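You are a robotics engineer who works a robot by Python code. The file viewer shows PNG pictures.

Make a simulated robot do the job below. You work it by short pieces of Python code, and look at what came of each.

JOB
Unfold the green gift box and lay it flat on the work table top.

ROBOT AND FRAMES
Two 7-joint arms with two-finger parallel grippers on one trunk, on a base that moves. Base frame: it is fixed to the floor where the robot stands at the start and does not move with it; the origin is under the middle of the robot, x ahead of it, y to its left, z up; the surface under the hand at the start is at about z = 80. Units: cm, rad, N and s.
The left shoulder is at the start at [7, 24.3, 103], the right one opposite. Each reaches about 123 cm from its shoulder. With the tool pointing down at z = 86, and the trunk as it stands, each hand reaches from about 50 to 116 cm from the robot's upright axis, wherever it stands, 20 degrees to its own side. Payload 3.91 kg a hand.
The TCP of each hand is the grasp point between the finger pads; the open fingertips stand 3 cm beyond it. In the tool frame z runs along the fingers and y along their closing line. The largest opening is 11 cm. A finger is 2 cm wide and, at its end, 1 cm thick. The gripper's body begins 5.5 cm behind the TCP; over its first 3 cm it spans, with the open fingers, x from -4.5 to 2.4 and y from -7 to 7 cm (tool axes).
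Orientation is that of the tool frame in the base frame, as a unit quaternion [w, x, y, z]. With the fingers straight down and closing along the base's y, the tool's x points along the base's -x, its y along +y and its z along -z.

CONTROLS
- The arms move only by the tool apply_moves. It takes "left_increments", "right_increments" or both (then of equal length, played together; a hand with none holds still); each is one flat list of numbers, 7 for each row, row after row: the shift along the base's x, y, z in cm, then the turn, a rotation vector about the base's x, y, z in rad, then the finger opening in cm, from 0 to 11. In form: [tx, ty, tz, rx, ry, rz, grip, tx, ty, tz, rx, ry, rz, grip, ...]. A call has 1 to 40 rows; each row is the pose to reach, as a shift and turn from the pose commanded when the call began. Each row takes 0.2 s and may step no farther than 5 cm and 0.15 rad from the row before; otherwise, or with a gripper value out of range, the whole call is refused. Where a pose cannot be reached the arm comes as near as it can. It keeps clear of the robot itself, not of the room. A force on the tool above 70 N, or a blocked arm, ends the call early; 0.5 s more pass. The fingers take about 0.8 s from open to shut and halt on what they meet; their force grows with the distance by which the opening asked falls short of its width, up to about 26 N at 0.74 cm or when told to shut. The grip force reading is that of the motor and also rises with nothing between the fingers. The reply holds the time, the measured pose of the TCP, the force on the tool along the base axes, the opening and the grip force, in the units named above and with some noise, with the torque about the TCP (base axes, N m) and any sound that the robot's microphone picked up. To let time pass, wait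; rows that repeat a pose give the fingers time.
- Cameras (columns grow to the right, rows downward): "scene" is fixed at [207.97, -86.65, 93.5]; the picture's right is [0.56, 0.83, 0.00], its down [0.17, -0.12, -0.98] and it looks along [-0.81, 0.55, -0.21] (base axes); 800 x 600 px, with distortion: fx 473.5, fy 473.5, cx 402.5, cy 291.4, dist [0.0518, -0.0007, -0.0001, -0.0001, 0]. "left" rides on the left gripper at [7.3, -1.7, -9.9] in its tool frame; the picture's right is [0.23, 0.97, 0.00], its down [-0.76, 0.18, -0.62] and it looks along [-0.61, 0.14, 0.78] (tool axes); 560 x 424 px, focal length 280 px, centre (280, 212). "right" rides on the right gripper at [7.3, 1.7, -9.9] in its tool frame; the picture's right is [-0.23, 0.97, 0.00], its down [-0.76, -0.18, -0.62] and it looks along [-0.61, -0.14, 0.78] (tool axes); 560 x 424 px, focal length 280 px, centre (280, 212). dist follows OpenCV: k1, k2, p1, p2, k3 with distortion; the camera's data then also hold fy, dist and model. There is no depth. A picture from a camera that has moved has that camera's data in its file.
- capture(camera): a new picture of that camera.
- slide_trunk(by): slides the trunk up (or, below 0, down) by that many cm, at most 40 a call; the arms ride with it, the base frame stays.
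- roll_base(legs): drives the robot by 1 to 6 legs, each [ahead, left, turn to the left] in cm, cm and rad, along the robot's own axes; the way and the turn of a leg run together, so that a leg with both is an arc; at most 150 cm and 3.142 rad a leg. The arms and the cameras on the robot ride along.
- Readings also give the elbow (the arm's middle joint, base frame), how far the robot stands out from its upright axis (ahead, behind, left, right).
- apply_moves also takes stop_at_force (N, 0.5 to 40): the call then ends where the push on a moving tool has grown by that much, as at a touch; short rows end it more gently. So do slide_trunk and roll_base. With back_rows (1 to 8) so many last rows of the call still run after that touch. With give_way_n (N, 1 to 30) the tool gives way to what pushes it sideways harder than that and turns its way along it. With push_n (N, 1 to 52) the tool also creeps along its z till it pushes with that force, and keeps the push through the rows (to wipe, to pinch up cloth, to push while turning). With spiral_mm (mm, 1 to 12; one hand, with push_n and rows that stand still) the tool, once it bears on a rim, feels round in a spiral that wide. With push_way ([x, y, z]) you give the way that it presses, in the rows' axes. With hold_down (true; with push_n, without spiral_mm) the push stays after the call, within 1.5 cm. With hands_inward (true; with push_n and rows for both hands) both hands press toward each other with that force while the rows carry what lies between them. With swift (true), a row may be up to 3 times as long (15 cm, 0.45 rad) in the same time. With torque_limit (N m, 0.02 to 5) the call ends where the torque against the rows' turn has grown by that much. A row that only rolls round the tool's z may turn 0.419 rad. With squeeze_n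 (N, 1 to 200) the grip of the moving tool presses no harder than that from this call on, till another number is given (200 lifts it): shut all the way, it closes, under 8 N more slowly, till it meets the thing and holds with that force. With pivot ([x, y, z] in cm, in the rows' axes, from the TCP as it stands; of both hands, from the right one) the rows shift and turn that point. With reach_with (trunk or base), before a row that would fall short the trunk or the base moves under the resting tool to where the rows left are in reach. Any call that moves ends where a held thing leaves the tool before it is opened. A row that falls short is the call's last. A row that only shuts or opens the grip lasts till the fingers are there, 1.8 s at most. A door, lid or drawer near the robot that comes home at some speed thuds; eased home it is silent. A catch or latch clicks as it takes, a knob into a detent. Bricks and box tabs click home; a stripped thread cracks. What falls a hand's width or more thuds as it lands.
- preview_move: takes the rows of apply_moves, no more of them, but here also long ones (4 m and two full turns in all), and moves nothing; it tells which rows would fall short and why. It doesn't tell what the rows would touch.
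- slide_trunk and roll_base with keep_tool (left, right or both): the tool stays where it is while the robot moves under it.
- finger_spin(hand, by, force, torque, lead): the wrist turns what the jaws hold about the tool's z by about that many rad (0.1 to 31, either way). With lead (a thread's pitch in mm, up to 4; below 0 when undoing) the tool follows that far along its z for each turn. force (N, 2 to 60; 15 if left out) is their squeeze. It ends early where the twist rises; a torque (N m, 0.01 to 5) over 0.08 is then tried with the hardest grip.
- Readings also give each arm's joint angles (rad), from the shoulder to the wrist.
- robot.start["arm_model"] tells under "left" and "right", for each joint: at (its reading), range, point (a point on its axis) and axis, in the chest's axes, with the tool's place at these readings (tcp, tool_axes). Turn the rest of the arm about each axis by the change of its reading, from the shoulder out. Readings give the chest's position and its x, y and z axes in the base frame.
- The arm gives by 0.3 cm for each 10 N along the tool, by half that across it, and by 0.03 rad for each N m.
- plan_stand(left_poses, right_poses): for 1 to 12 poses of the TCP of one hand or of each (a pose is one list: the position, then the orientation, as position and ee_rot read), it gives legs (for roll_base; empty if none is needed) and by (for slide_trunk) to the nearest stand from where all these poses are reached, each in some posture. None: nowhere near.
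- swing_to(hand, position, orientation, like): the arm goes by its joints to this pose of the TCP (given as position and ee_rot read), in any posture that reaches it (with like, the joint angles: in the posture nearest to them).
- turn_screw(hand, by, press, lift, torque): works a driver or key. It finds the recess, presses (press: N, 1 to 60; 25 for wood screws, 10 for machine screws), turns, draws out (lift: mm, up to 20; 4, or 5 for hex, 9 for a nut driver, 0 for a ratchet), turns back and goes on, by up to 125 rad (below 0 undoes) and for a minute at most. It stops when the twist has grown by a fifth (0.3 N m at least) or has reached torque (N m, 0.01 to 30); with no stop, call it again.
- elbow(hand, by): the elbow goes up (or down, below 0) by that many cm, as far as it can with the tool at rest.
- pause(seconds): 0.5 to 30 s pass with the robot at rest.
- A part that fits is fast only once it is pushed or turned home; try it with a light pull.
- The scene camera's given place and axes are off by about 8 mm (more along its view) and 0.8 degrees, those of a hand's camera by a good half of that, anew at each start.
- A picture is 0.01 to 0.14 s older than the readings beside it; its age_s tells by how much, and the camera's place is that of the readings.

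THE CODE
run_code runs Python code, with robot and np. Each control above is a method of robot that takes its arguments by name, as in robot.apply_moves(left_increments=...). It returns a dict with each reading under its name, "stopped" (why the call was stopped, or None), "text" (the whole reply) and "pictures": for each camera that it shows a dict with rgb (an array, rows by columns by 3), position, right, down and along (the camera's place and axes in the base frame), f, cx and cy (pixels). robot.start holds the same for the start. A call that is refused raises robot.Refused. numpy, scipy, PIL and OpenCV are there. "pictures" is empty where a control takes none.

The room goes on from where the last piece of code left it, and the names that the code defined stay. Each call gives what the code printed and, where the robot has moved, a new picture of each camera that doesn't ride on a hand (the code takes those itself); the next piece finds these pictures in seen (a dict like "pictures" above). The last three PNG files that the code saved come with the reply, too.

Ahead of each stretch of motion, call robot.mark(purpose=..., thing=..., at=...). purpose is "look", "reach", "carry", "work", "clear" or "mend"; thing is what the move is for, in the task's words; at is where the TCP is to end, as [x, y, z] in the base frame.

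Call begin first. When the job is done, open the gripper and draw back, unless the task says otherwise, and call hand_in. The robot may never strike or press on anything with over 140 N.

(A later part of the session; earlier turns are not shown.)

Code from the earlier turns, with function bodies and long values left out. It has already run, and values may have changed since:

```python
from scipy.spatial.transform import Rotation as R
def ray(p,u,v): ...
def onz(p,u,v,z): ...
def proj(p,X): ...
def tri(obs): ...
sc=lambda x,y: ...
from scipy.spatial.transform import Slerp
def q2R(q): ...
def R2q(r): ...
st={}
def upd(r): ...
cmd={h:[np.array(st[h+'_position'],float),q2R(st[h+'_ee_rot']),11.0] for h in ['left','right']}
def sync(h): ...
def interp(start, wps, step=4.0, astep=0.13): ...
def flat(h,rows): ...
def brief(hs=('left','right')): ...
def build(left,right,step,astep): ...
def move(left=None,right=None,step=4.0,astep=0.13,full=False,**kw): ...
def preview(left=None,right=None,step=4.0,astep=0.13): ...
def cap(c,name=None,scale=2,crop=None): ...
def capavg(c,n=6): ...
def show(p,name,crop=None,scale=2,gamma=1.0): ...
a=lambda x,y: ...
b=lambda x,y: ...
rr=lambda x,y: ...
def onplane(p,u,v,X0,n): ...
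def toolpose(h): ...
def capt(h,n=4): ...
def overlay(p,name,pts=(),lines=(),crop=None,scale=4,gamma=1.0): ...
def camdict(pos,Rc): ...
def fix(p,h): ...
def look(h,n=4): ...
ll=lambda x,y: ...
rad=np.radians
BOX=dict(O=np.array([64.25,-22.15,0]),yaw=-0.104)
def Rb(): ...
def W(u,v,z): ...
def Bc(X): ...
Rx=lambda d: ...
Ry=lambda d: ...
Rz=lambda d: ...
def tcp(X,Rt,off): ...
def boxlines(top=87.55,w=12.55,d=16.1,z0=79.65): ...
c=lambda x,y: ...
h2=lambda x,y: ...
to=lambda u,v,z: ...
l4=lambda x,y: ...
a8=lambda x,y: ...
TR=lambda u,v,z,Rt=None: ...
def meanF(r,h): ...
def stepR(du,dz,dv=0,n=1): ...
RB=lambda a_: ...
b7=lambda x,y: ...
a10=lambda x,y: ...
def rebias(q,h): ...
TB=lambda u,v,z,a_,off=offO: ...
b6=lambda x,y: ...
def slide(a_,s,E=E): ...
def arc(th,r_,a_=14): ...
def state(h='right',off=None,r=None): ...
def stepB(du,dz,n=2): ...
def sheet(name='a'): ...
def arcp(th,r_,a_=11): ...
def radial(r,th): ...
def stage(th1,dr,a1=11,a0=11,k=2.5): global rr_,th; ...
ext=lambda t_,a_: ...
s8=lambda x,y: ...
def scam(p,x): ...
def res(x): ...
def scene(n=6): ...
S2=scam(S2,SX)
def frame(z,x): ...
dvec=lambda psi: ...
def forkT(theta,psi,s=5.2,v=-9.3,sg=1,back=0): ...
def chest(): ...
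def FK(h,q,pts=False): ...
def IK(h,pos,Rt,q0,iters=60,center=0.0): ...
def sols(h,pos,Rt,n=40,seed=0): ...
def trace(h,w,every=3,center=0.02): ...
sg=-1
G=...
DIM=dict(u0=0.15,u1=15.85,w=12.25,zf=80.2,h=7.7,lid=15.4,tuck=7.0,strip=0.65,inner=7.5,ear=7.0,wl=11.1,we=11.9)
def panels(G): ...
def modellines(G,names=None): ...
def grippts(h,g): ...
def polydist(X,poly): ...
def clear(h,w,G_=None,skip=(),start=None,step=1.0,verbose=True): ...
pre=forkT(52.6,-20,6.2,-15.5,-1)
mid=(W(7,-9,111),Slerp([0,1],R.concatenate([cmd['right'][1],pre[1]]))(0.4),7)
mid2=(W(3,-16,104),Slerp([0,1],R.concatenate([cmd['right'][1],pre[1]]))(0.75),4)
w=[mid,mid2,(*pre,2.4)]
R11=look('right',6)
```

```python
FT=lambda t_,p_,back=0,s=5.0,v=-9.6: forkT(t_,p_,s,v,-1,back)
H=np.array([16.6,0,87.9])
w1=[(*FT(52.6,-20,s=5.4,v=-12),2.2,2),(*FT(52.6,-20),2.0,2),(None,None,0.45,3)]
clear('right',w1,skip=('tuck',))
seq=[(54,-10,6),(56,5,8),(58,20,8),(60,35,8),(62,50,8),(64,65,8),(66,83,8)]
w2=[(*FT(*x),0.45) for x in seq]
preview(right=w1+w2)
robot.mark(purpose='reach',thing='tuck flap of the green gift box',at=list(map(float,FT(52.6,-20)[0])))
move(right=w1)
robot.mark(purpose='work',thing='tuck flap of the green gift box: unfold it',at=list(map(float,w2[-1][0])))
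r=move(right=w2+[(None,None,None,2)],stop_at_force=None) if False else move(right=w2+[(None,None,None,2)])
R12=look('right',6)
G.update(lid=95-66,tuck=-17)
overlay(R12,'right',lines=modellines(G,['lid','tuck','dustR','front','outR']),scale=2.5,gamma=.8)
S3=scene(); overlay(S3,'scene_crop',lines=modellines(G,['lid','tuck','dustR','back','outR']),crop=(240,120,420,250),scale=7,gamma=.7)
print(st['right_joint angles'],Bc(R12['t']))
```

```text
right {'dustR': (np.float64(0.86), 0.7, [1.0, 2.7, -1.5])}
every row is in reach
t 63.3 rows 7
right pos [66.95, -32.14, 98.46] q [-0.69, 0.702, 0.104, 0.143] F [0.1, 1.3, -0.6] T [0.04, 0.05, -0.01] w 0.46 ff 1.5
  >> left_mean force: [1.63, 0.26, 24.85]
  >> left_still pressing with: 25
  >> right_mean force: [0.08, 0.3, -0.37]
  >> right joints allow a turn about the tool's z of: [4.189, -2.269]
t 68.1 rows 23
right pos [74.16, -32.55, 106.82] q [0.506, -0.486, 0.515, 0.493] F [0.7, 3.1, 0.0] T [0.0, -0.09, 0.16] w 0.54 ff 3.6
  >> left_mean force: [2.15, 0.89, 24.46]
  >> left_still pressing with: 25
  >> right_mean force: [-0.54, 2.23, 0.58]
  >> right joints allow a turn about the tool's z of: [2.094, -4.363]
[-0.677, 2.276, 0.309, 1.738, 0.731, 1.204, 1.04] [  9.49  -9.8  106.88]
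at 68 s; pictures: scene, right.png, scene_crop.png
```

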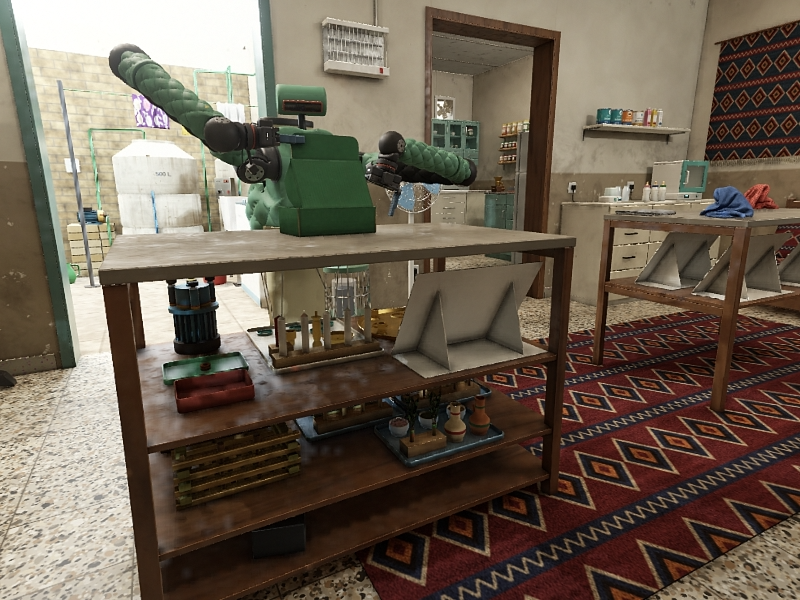

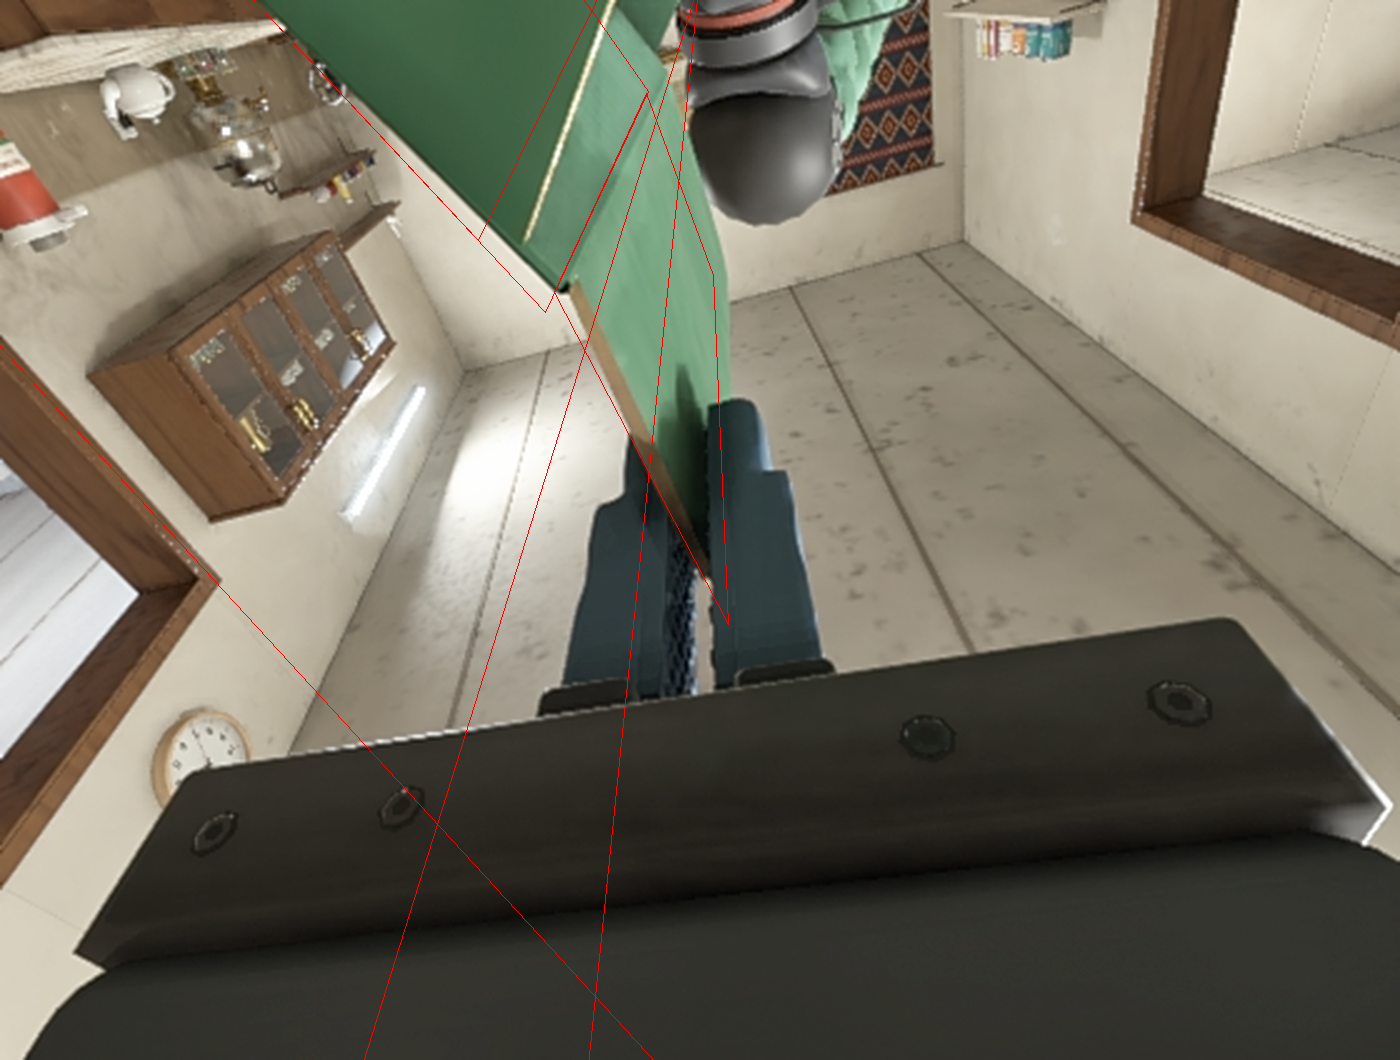

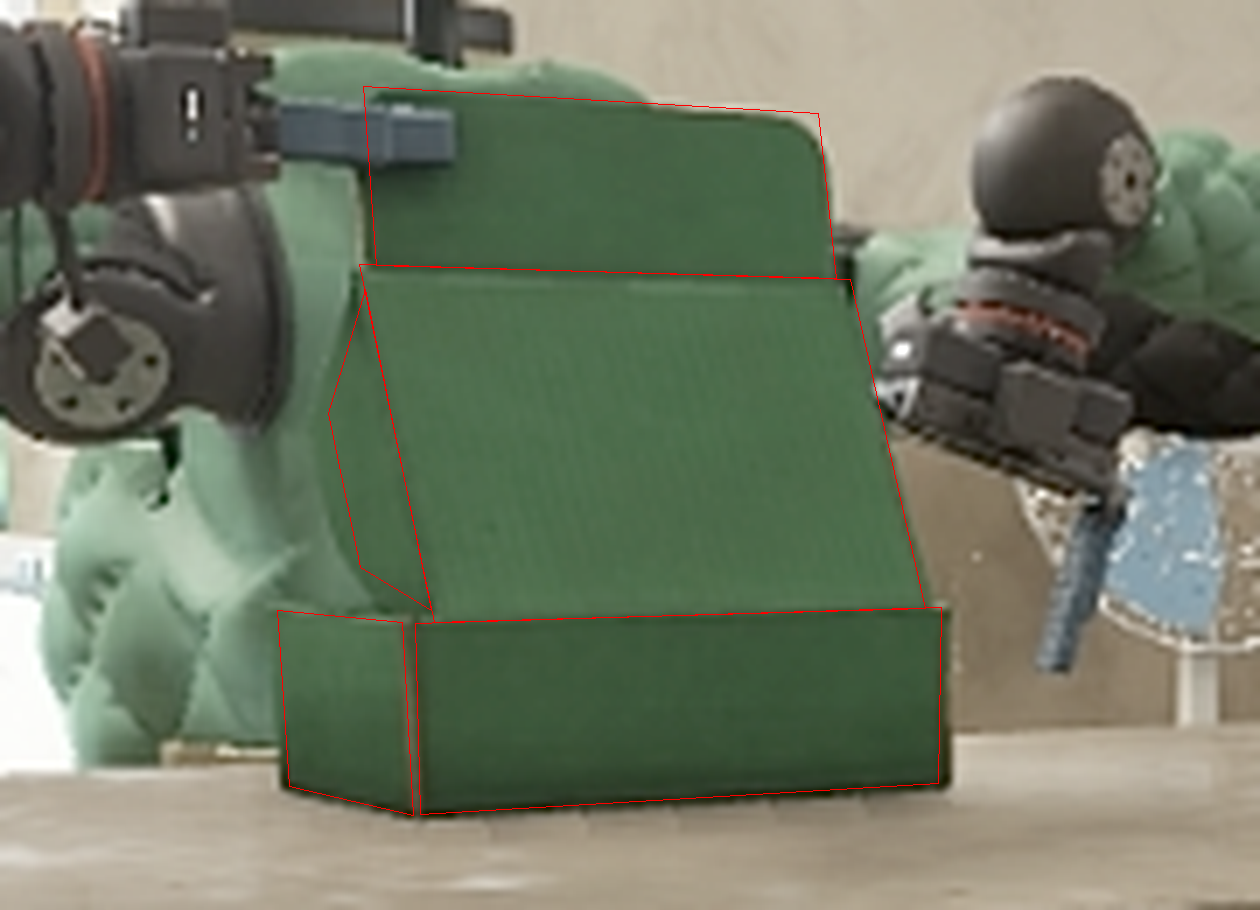

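```python
FT=lambda t_,p_,back=0,s=5.0,v=-9.45: forkT(t_,p_,s,v,-1,back)
seq=[(73,85,5),(82,89,2),(91,96,0),(100,104,0),(107,111,0),(113,117,0)]
w3=[(*FT(*x),0.45,2) for x in seq]
w4=[(*FT(104,106),0.45,2),(*FT(96,96),0.45,2),(None,None,3.0,2)]
preview(right=w3+w4)
```

```text
every row is in reach
at 68 s; pictures: scene
```

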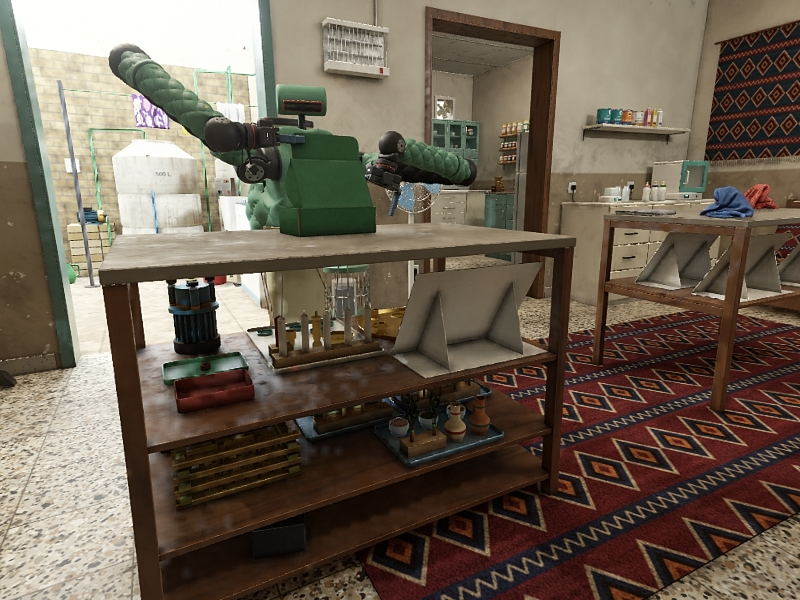

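```python
robot.mark(purpose='work',thing='lid of the green gift box: unfold it in line with the back wall',at=list(map(float,FT(96,96)[0])))
r=move(right=w3+w4)
R12=look('right',6)
G.update(lid=0,tuck=0,dustL=73,dustR=73)
overlay(R12,'right',lines=modellines(G,['lid','tuck','dustR']),scale=2.5,gamma=.8)
S3=scene(); overlay(S3,'scene_crop',lines=modellines(G,['lid','tuck','dustR','back','outR']),crop=(240,110,420,250),scale=7,gamma=.7)
show(look('left'),'left',None,2,.7)
print(st['right_joint angles'],Bc(R12['t']))
```

```text
STOPPED stopped in row 4 (right hand): the held thing left the tool; the commanded pose is now the measured one
t 69.2 rows 18
right pos [75.98, -32.66, 107.46] q [0.508, -0.492, 0.509, 0.491] F [0.2, -1.9, 3.4] T [0.02, -0.09, 0.07] w 0.65 ff 6.7
  >> left_still pressing with: 25
  >> right joints allow a turn about the tool's z of: [2.094, -4.363]
  >> stopped in row 4 (right hand): the held thing left the tool; the commanded pose is now the measured one
[-0.707, 2.297, 0.335, 1.686, 0.731, 1.23, 1.047] [ 11.39  -9.9  107.68]
at 69 s; pictures: scene, right.png, scene_crop.png, left.png
```

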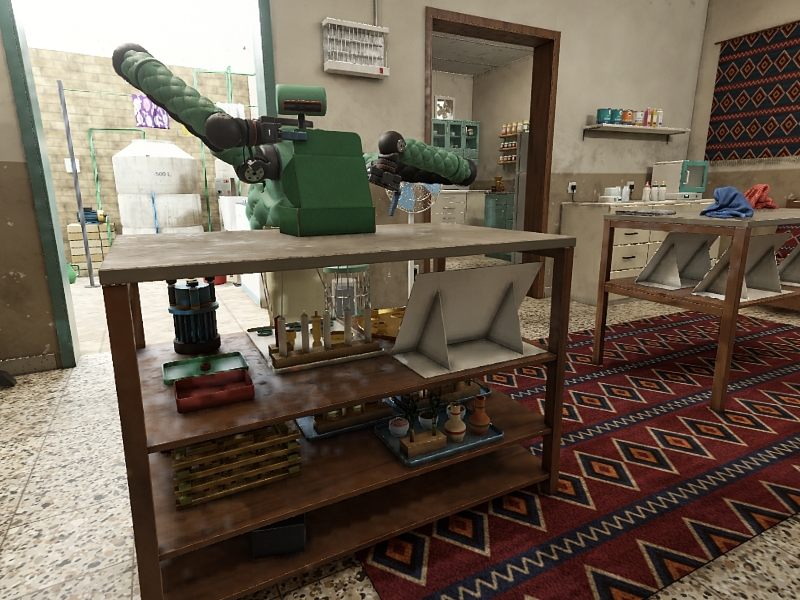

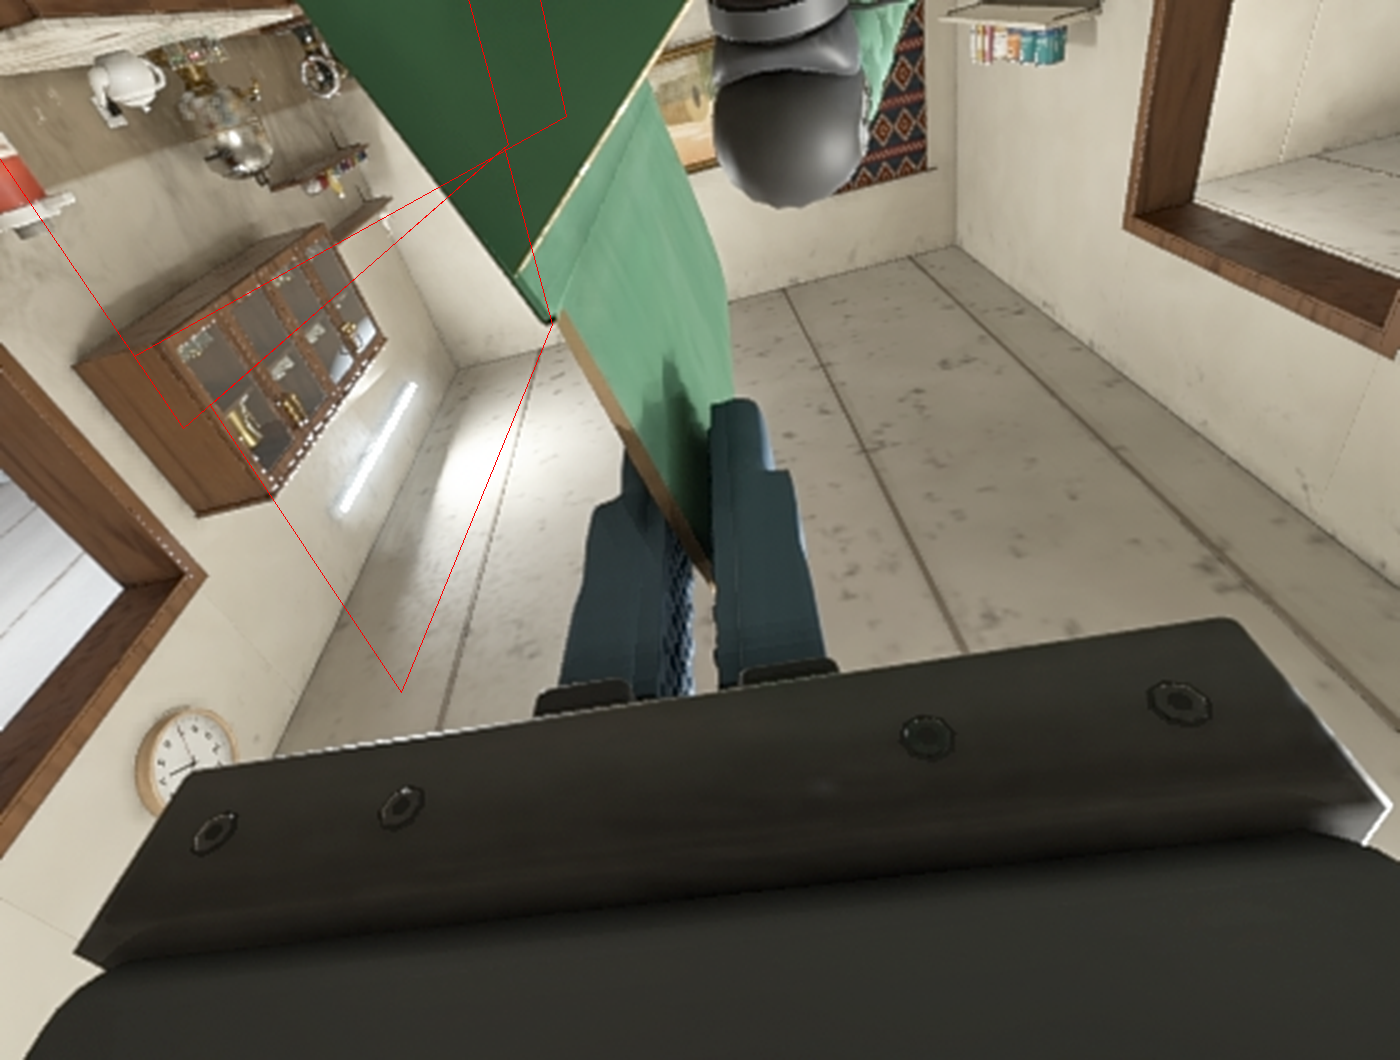

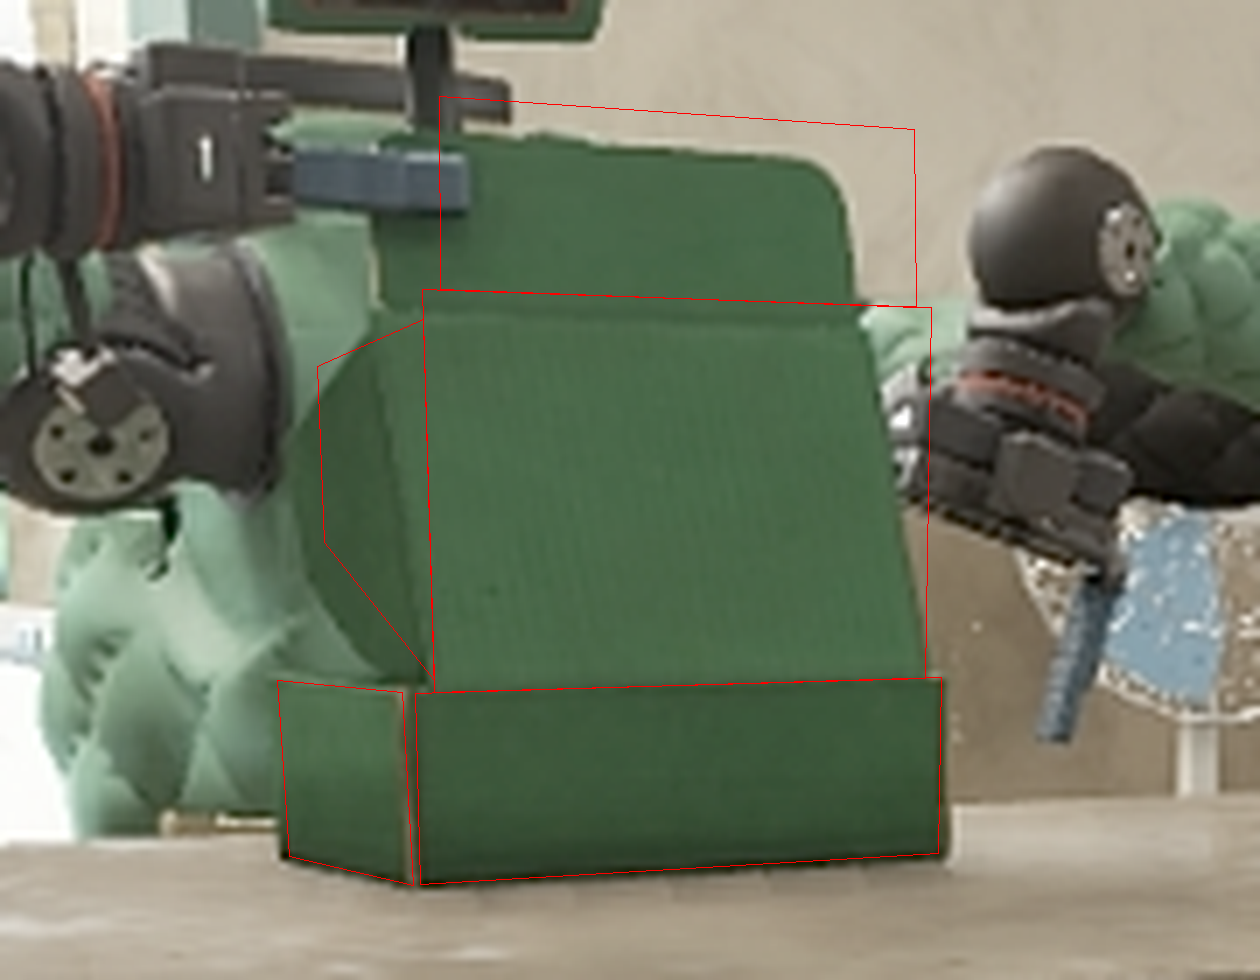

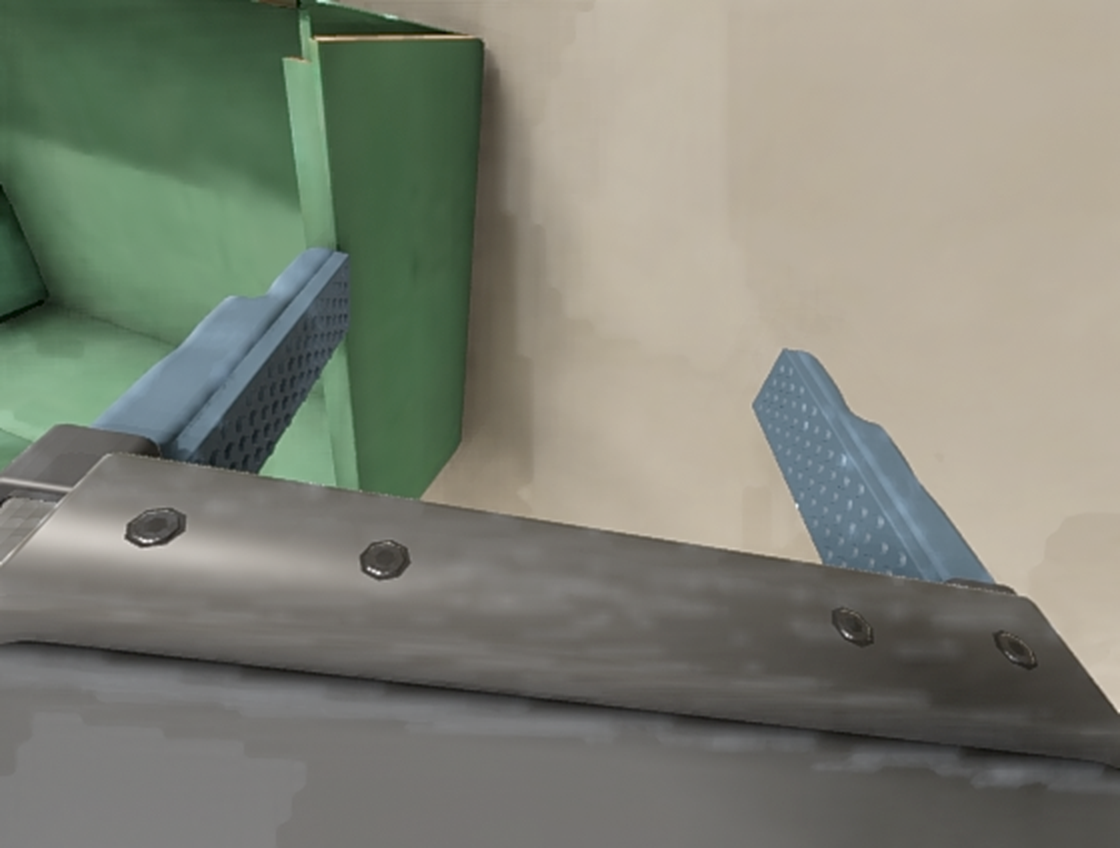

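```python
seq=[(79,84,0),(88,90,0),(97,99,0),(106,109,0),(114,118,0)]
w3=[(*FT(*x),1.0,2) for x in seq]
w4=[(*FT(105,107),1.2,2),(*FT(96,96),3.0,2),(None,None,None,1)]
r=move(right=[(None,None,1.0,1)]+w3+w4)
R12=look('right',6)
G.update(lid=0,tuck=0,dustL=73,dustR=73)
overlay(R12,'right',lines=modellines(G,['lid','tuck','dustR']),scale=2.5,gamma=.8)
S3=scene(); overlay(S3,'scene_crop',lines=modellines(G,['lid','tuck','dustR','back','outR']),crop=(240,110,420,250),scale=7,gamma=.7)
print(st['right_joint angles'],Bc(R12['t']))
```

```text
t 72.8 rows 16
right pos [83.24, -32.44, 108.06] q [0.485, -0.458, 0.539, 0.515] F [-0.5, 0.2, -0.2] T [-0.03, -0.01, 0.0] w 3.07 ff 0.0
  >> left_still pressing with: 25
  >> right joints allow a turn about the tool's z of: [1.92, -4.538]
[-0.862, 2.327, 0.499, 1.504, 0.7, 1.239, 1.246] [ 18.65  -9.3  108.22]
at 73 s; pictures: scene, right.png, scene_crop.png
```

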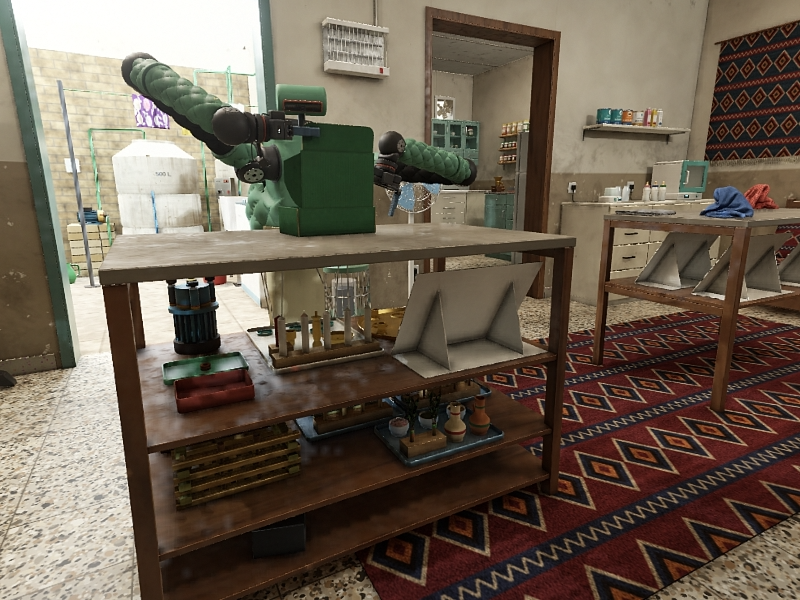

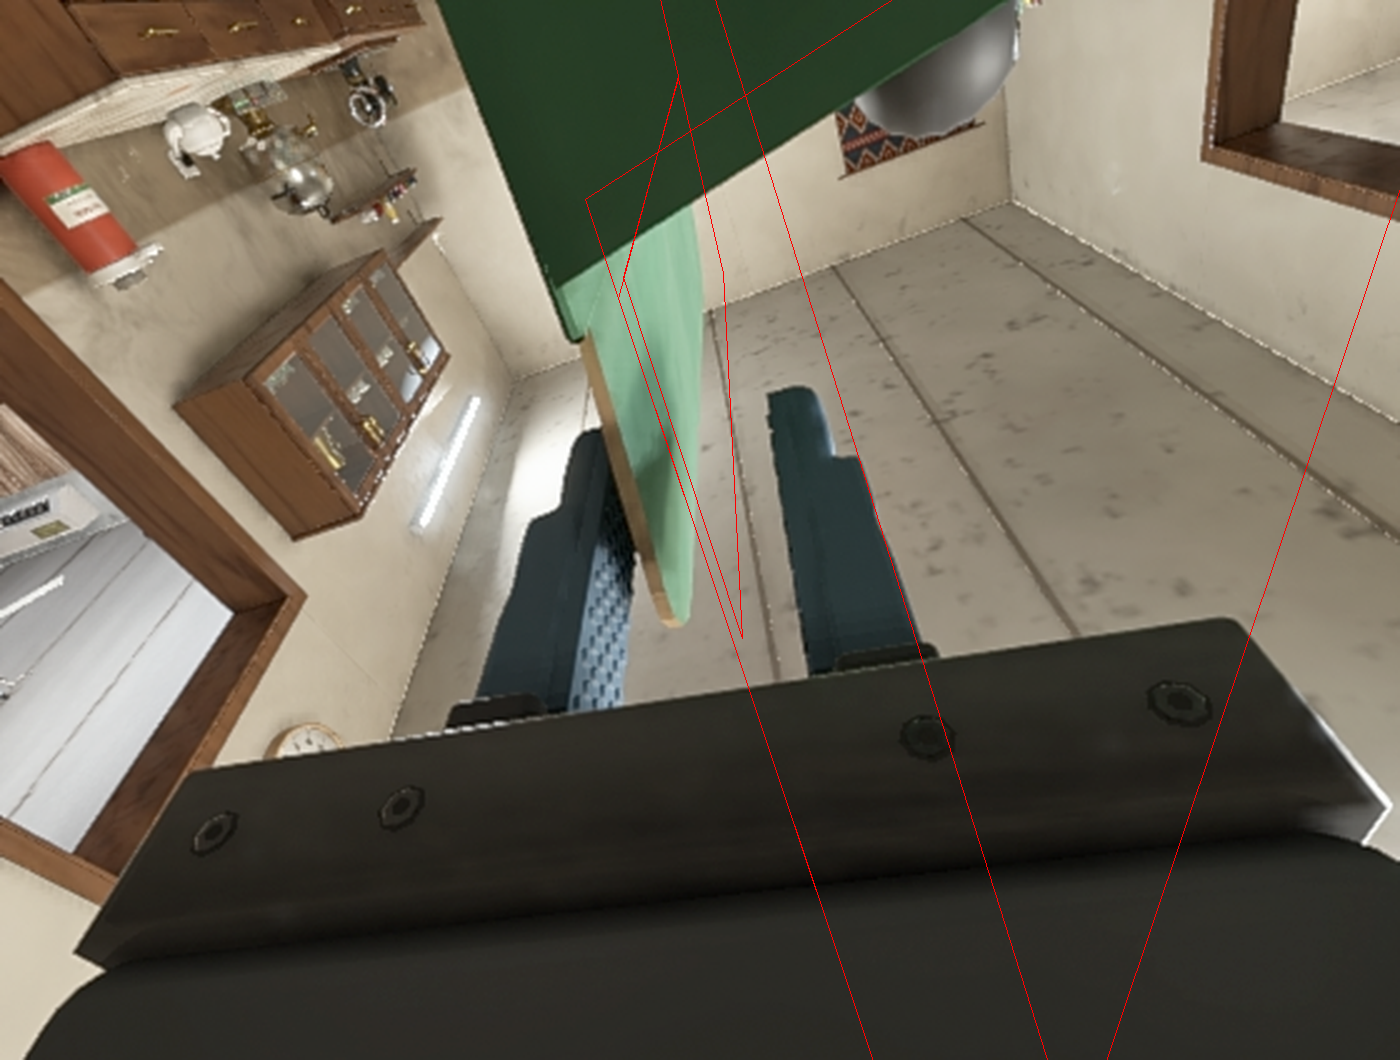

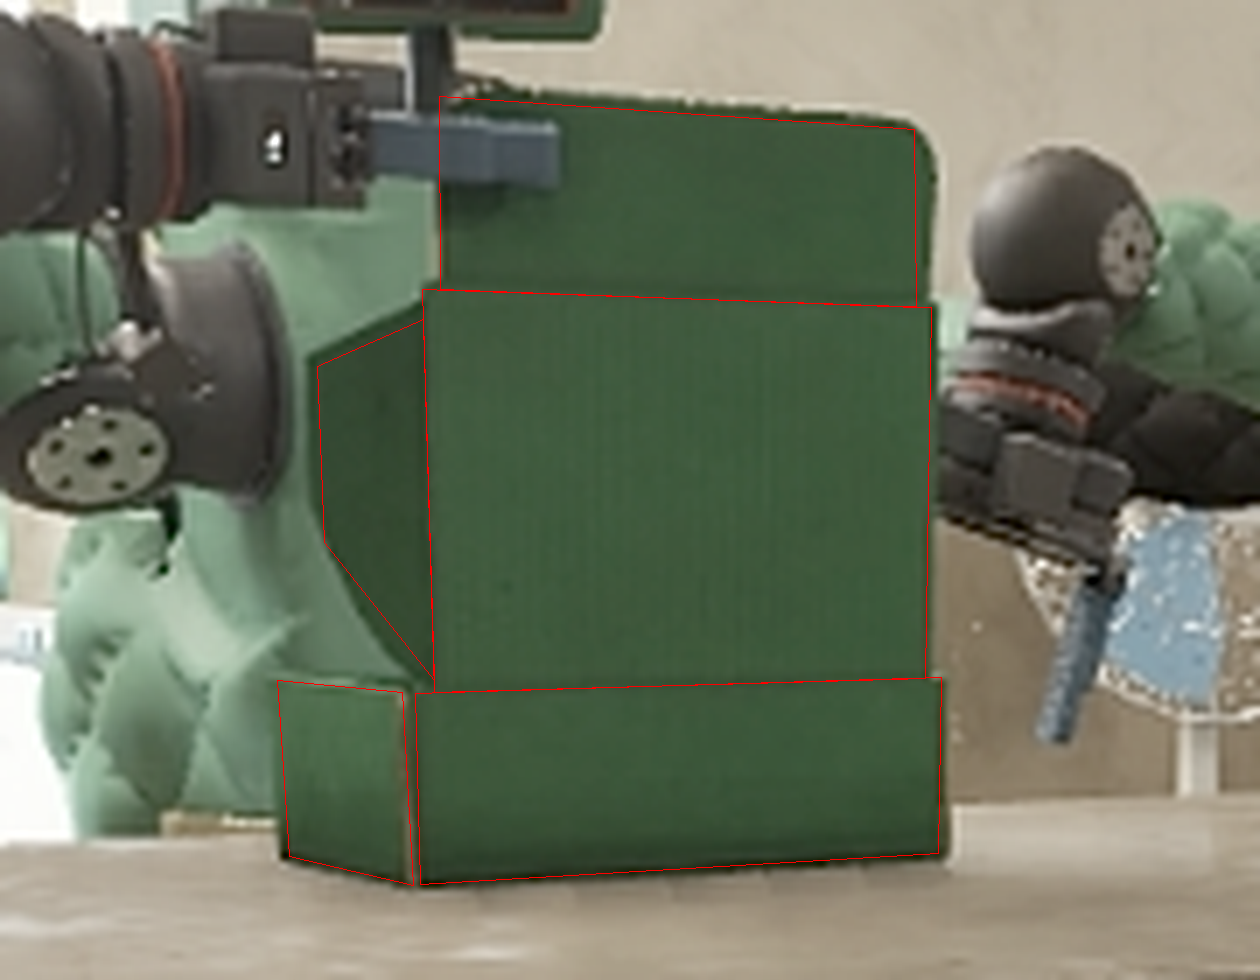

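```python
DIM['lid']=15.7; DIM['dustpoly']=[(0.5,0),(6.3,7.2),(12.6,7.2),(14.8,0)]; DIM['wl']=11.15
G.update(lid=-2.5,tuck=-2,dustL=74,dustR=74)
def forkD(s,phi,back=0,d=5.0,theta=97.5,sl=10.3,sg=-1):
    e=dvec(theta); n=dvec(theta-90); f=lambda p:np.cos(rad(p))*np.array([0,s,0])+np.sin(rad(p))*n
    C=np.array([16.52,0,87.87])+e*sl+np.array([0,s*DIM['wl'],0])+f(phi)*d
    z=-f(phi-back)
    return (W(*(C-z*0.8)),frame(z,sg*e))
w=[(W(18.4,-16,107.5),None,3,2),(*forkD(-1,25,d=12,sl=14),3),(*forkD(-1,50,d=12,sl=11.5),3),(*forkD(-1,74,d=11),3)]
w2=[(*forkD(-1,74),2.4,2)]+[(*forkD(-1,p_,b_),1.0) for p_,b_ in [(70,5),(55,9),(40,9),(25,9),(10,9),(-3,9),(-16,9)]]
clear('right',w+w2,skip=('dustR',)); clear('right',w); preview(right=w+w2)
```

```text
right {'tuck': (np.float64(0.54), 0.06, [-1.0, -1.5, 3.0])}
right {'tuck': (np.float64(0.54), 0.12, [-1.0, -1.5, 3.0]), 'dustR': (np.float64(1.66), 0.94, [-1.0, 1.5, 3.0])}
right hand would fall short: row 21, 22, 23, 24, 25, 26, 27, 28, 29, 30, 31, 32, 33, 34 (row 21: joint 1 at its end (1 is at the shoulder); short by 0.4 cm and 0.087 rad; another posture of the arm reaches the last pose; with reach_with the robot looks for a place from which the rows are in reach)
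at 73 s; pictures: scene
```

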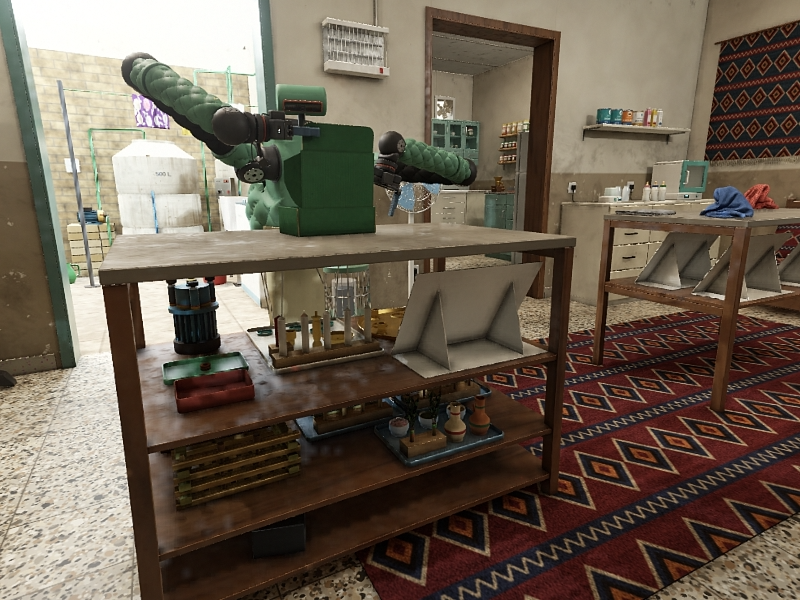

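```python
def forkD(s,phi,back=0,d=5.0,theta=97.5,sl=10.3,sg=-1,tilt=0,out=0):
    e=dvec(theta); n=dvec(theta-90); f=lambda p:np.cos(rad(p))*np.array([0,s,0])+np.sin(rad(p))*n
    C=np.array([16.52,0,87.87])+e*sl+np.array([0,s*DIM['wl'],0])+f(phi)*d
    z=-f(phi-back)*np.cos(rad(tilt))-e*np.sin(rad(tilt))
    return (W(*(C-z*(0.8+out))),frame(z,sg*e))
trace('right',w+w2,every=3,center=0.0)
for tilt in (0,20,40):
    w=[(W(18.4,-16,107.5),None,3,2),(*forkD(-1,25,sl=12,out=7,tilt=tilt),3),(*forkD(-1,50,sl=11,out=7,tilt=tilt),3),(*forkD(-1,74,out=6,tilt=tilt),3)]
    w2=[(*forkD(-1,74,tilt=tilt),2.4,2)]+[(*forkD(-1,p_,b_,tilt=tilt),1.0) for p_,b_ in [(70,5),(55,9),(40,9),(25,9),(10,9),(-3,9),(-16,9)]]
    print(tilt,len(interp(cmd['right'],w)),len(interp(cmd['right'],w+w2))); preview(right=w+w2)
```

```text
0 [-0.82  2.28  0.47  1.5   0.66  1.28  1.26] 0.0 [ 36. -64. 126.]
3 [-0.7   2.13  0.36  1.63  0.63  1.09  1.24] 0.0 [ 29. -69. 124.]
6 [-0.48  1.95  0.21  1.85  0.64  0.67  1.17] 0.0 [ 20. -74. 120.]
9 [-0.41  1.72  0.3   2.1   0.73  0.1   0.98] 0.0 [ 14. -77. 110.]
12 [-1.12  1.68  1.07  2.27  0.14 -0.46  1.53] 0.0 [ 16. -78. 106.]
15 [-1.15  1.84  1.06  2.21  0.03 -0.63  1.69] 0.09 [ 24. -75. 109.]
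18 [-1.15  1.79  1.06  2.12 -0.07 -0.23  1.76] 0.08 [ 21. -76. 108.]
21 [-1.15  1.79  1.04  1.97  0.31  0.23  1.37] 0.53 [ 22. -76. 108.]
24 [-1.14  1.86  0.99  1.81  0.26  0.6   1.42] 0.0 [ 25. -75. 109.]
27 [-1.15  1.96  0.94  1.63  0.29  0.96  1.41] 0.09 [ 29. -73. 111.]
30 [-1.15  2.12  0.83  1.43  0.37  1.35  1.35] 0.24 [ 36. -69. 113.]
33 [-1.15  2.35  0.65  1.19  0.49  1.81  1.25] 1.49 [ 45. -61. 117.]
0 14 34
right hand would fall short: row 21, 22, 23, 24, 25, 26, 27, 28, 29, 30, 31, 32, 33, 34 (row 21: joint 1 at its end (1 is at the shoulder); short by 0.4 cm and 0.087 rad; another posture of the arm reaches the last pose; with reach_with the robot looks for a place from which the rows are in reach)
20 15 35
every row is in reach
40 17 37
right hand would fall short: row 17, 18, 19, 20 (row 17: joint 2, 7 at its end (1 is at the shoulder); short by 1.1 cm and 0.105 rad; another posture of the arm reaches the last pose; with reach_with the robot looks for a place from which the rows are in reach)
at 73 s; pictures: scene
```

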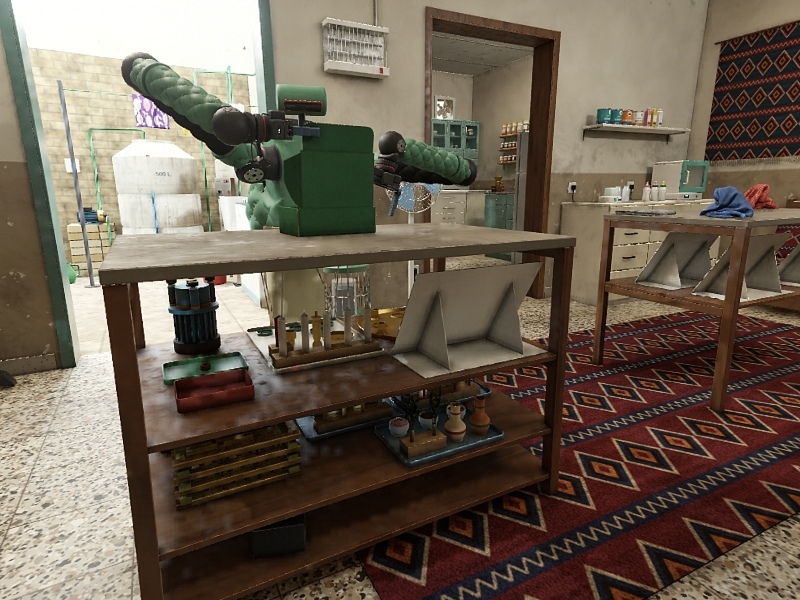

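```python
tilt=20
w=[(W(18.6,-16,107.5),None,3,2),(*forkD(-1,25,sl=12,out=7,tilt=tilt),3),(*forkD(-1,50,sl=11,out=7,tilt=tilt),3),(*forkD(-1,74,out=6,tilt=tilt),3)]
clear('right',w)
robot.mark(purpose='reach',thing='right dust flap of the lid of the green gift box',at=list(map(float,w[-1][0])))
move(right=w)
R13=look('right',6)
overlay(R13,'right',lines=modellines(G,['lid','tuck','dustR','dustL']),scale=2.5,gamma=.8)
print(st['right_joint angles'],st['right_elbow'],Bc(R13['t']),Bc(cmd['right'][0]))
```

```text
right {'tuck': (np.float64(0.65), 0.09, [-1.0, -1.5, 3.0]), 'dustR': (np.float64(1.14), 0.94, [-1.0, 1.5, 3.0])}
t 76.1 rows 15
right pos [71.67, -36.76, 101.83] q [0.515, -0.085, 0.85, 0.073] F [-0.4, 0.2, -0.4] T [-0.02, 0.0, 0.01] w 3.07 ff 0.1
  >> left_still pressing with: 25
  >> right joints allow a turn about the tool's z of: [1.92, -5.76]
[-0.374, 2.112, 0.274, 2.227, 0.607, -0.473, 1.569] [20.54, -70.01, 128.73] [  7.25 -14.24 101.98] [  7.31 -14.29 101.82]
at 76 s; pictures: scene, right.png
```

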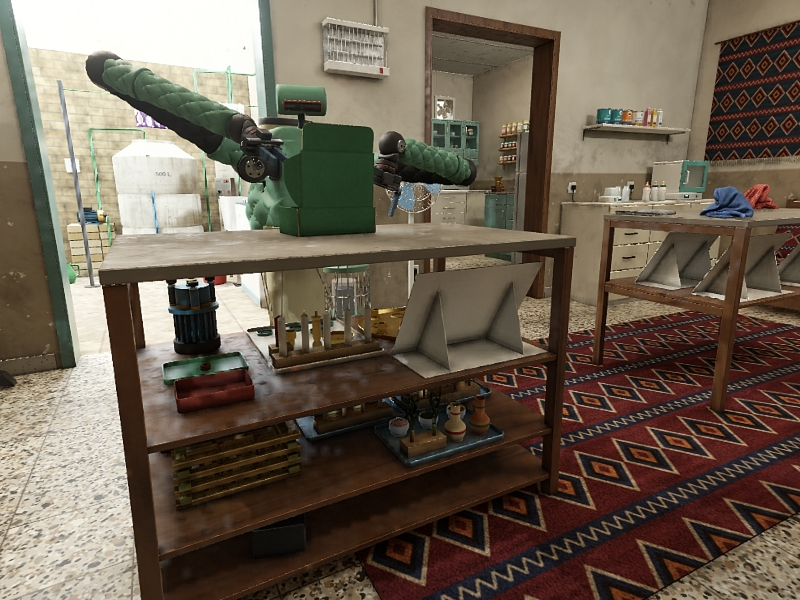

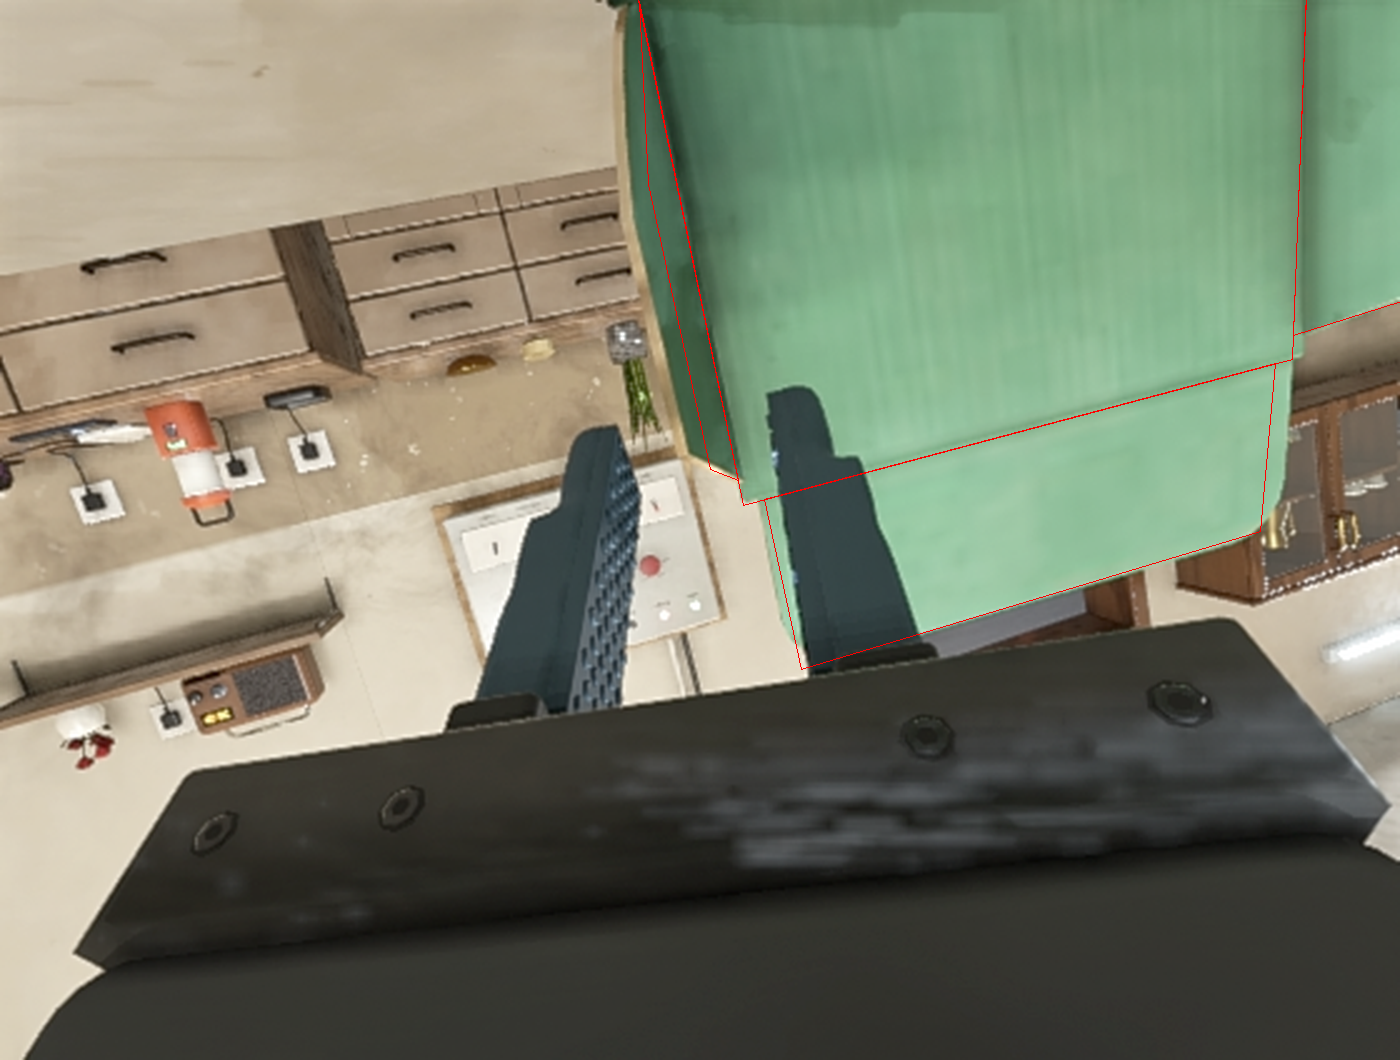

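```python
G['dustR']=70; G['dustL']=70
w1=[(*forkD(-1,70,tilt=tilt),2.2,3)]
w2=[(*forkD(-1,p_,b_,tilt=tilt),1.0) for p_,b_ in [(66,5),(52,9),(38,9),(24,9),(10,9),(-4,9),(-17,9)]]+[(None,None,None,1)]
w3=[(*forkD(-1,0,0,tilt=tilt),3.0)]
preview(right=w1+w2+w3)
```

```text
every row is in reach
at 76 s; pictures: scene
```

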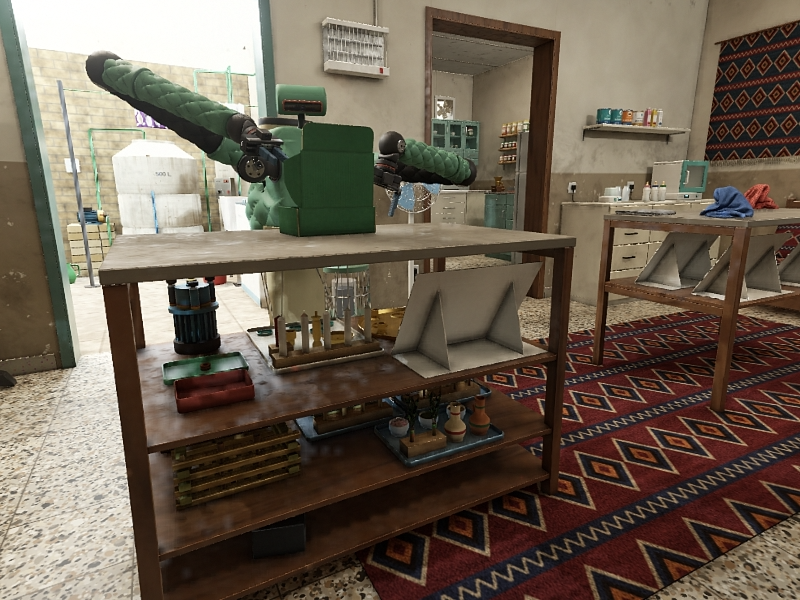

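```python
robot.mark(purpose='work',thing='right dust flap of the green gift box: unfold it',at=list(map(float,w3[-1][0])))
move(right=w1+w2+w3)
R13=look('right',6); G['dustR']=0
overlay(R13,'right',lines=modellines(G,['lid','tuck','dustR','dustL']),scale=2.5,gamma=.8)
print(st['right_joint angles'],st['right_elbow'],Bc(R13['t']),Bc(cmd['right'][0]))
```

```text
STOPPED stopped in row 16 (right hand): the held thing left the tool; the commanded pose is now the measured one
t 79.6 rows 23
right pos [80.84, -40.15, 98.61] q [0.395, -0.519, 0.638, 0.41] F [0.3, 0.1, 0.2] T [-0.01, 0.01, 0.0] w 0.98 ff 0.3
  >> left_still pressing with: 25
  >> right joints allow a turn about the tool's z of: [1.92, -4.712]
  >> stopped in row 16 (right hand): the held thing left the tool; the commanded pose is now the measured one
[-0.819, 2.281, 0.377, 1.508, 0.356, 1.155, 1.325] [35.76, -64.39, 125.26] [ 16.71 -17.09  98.63] [ 16.72 -17.05  98.61]
at 80 s; pictures: scene, right.png
```

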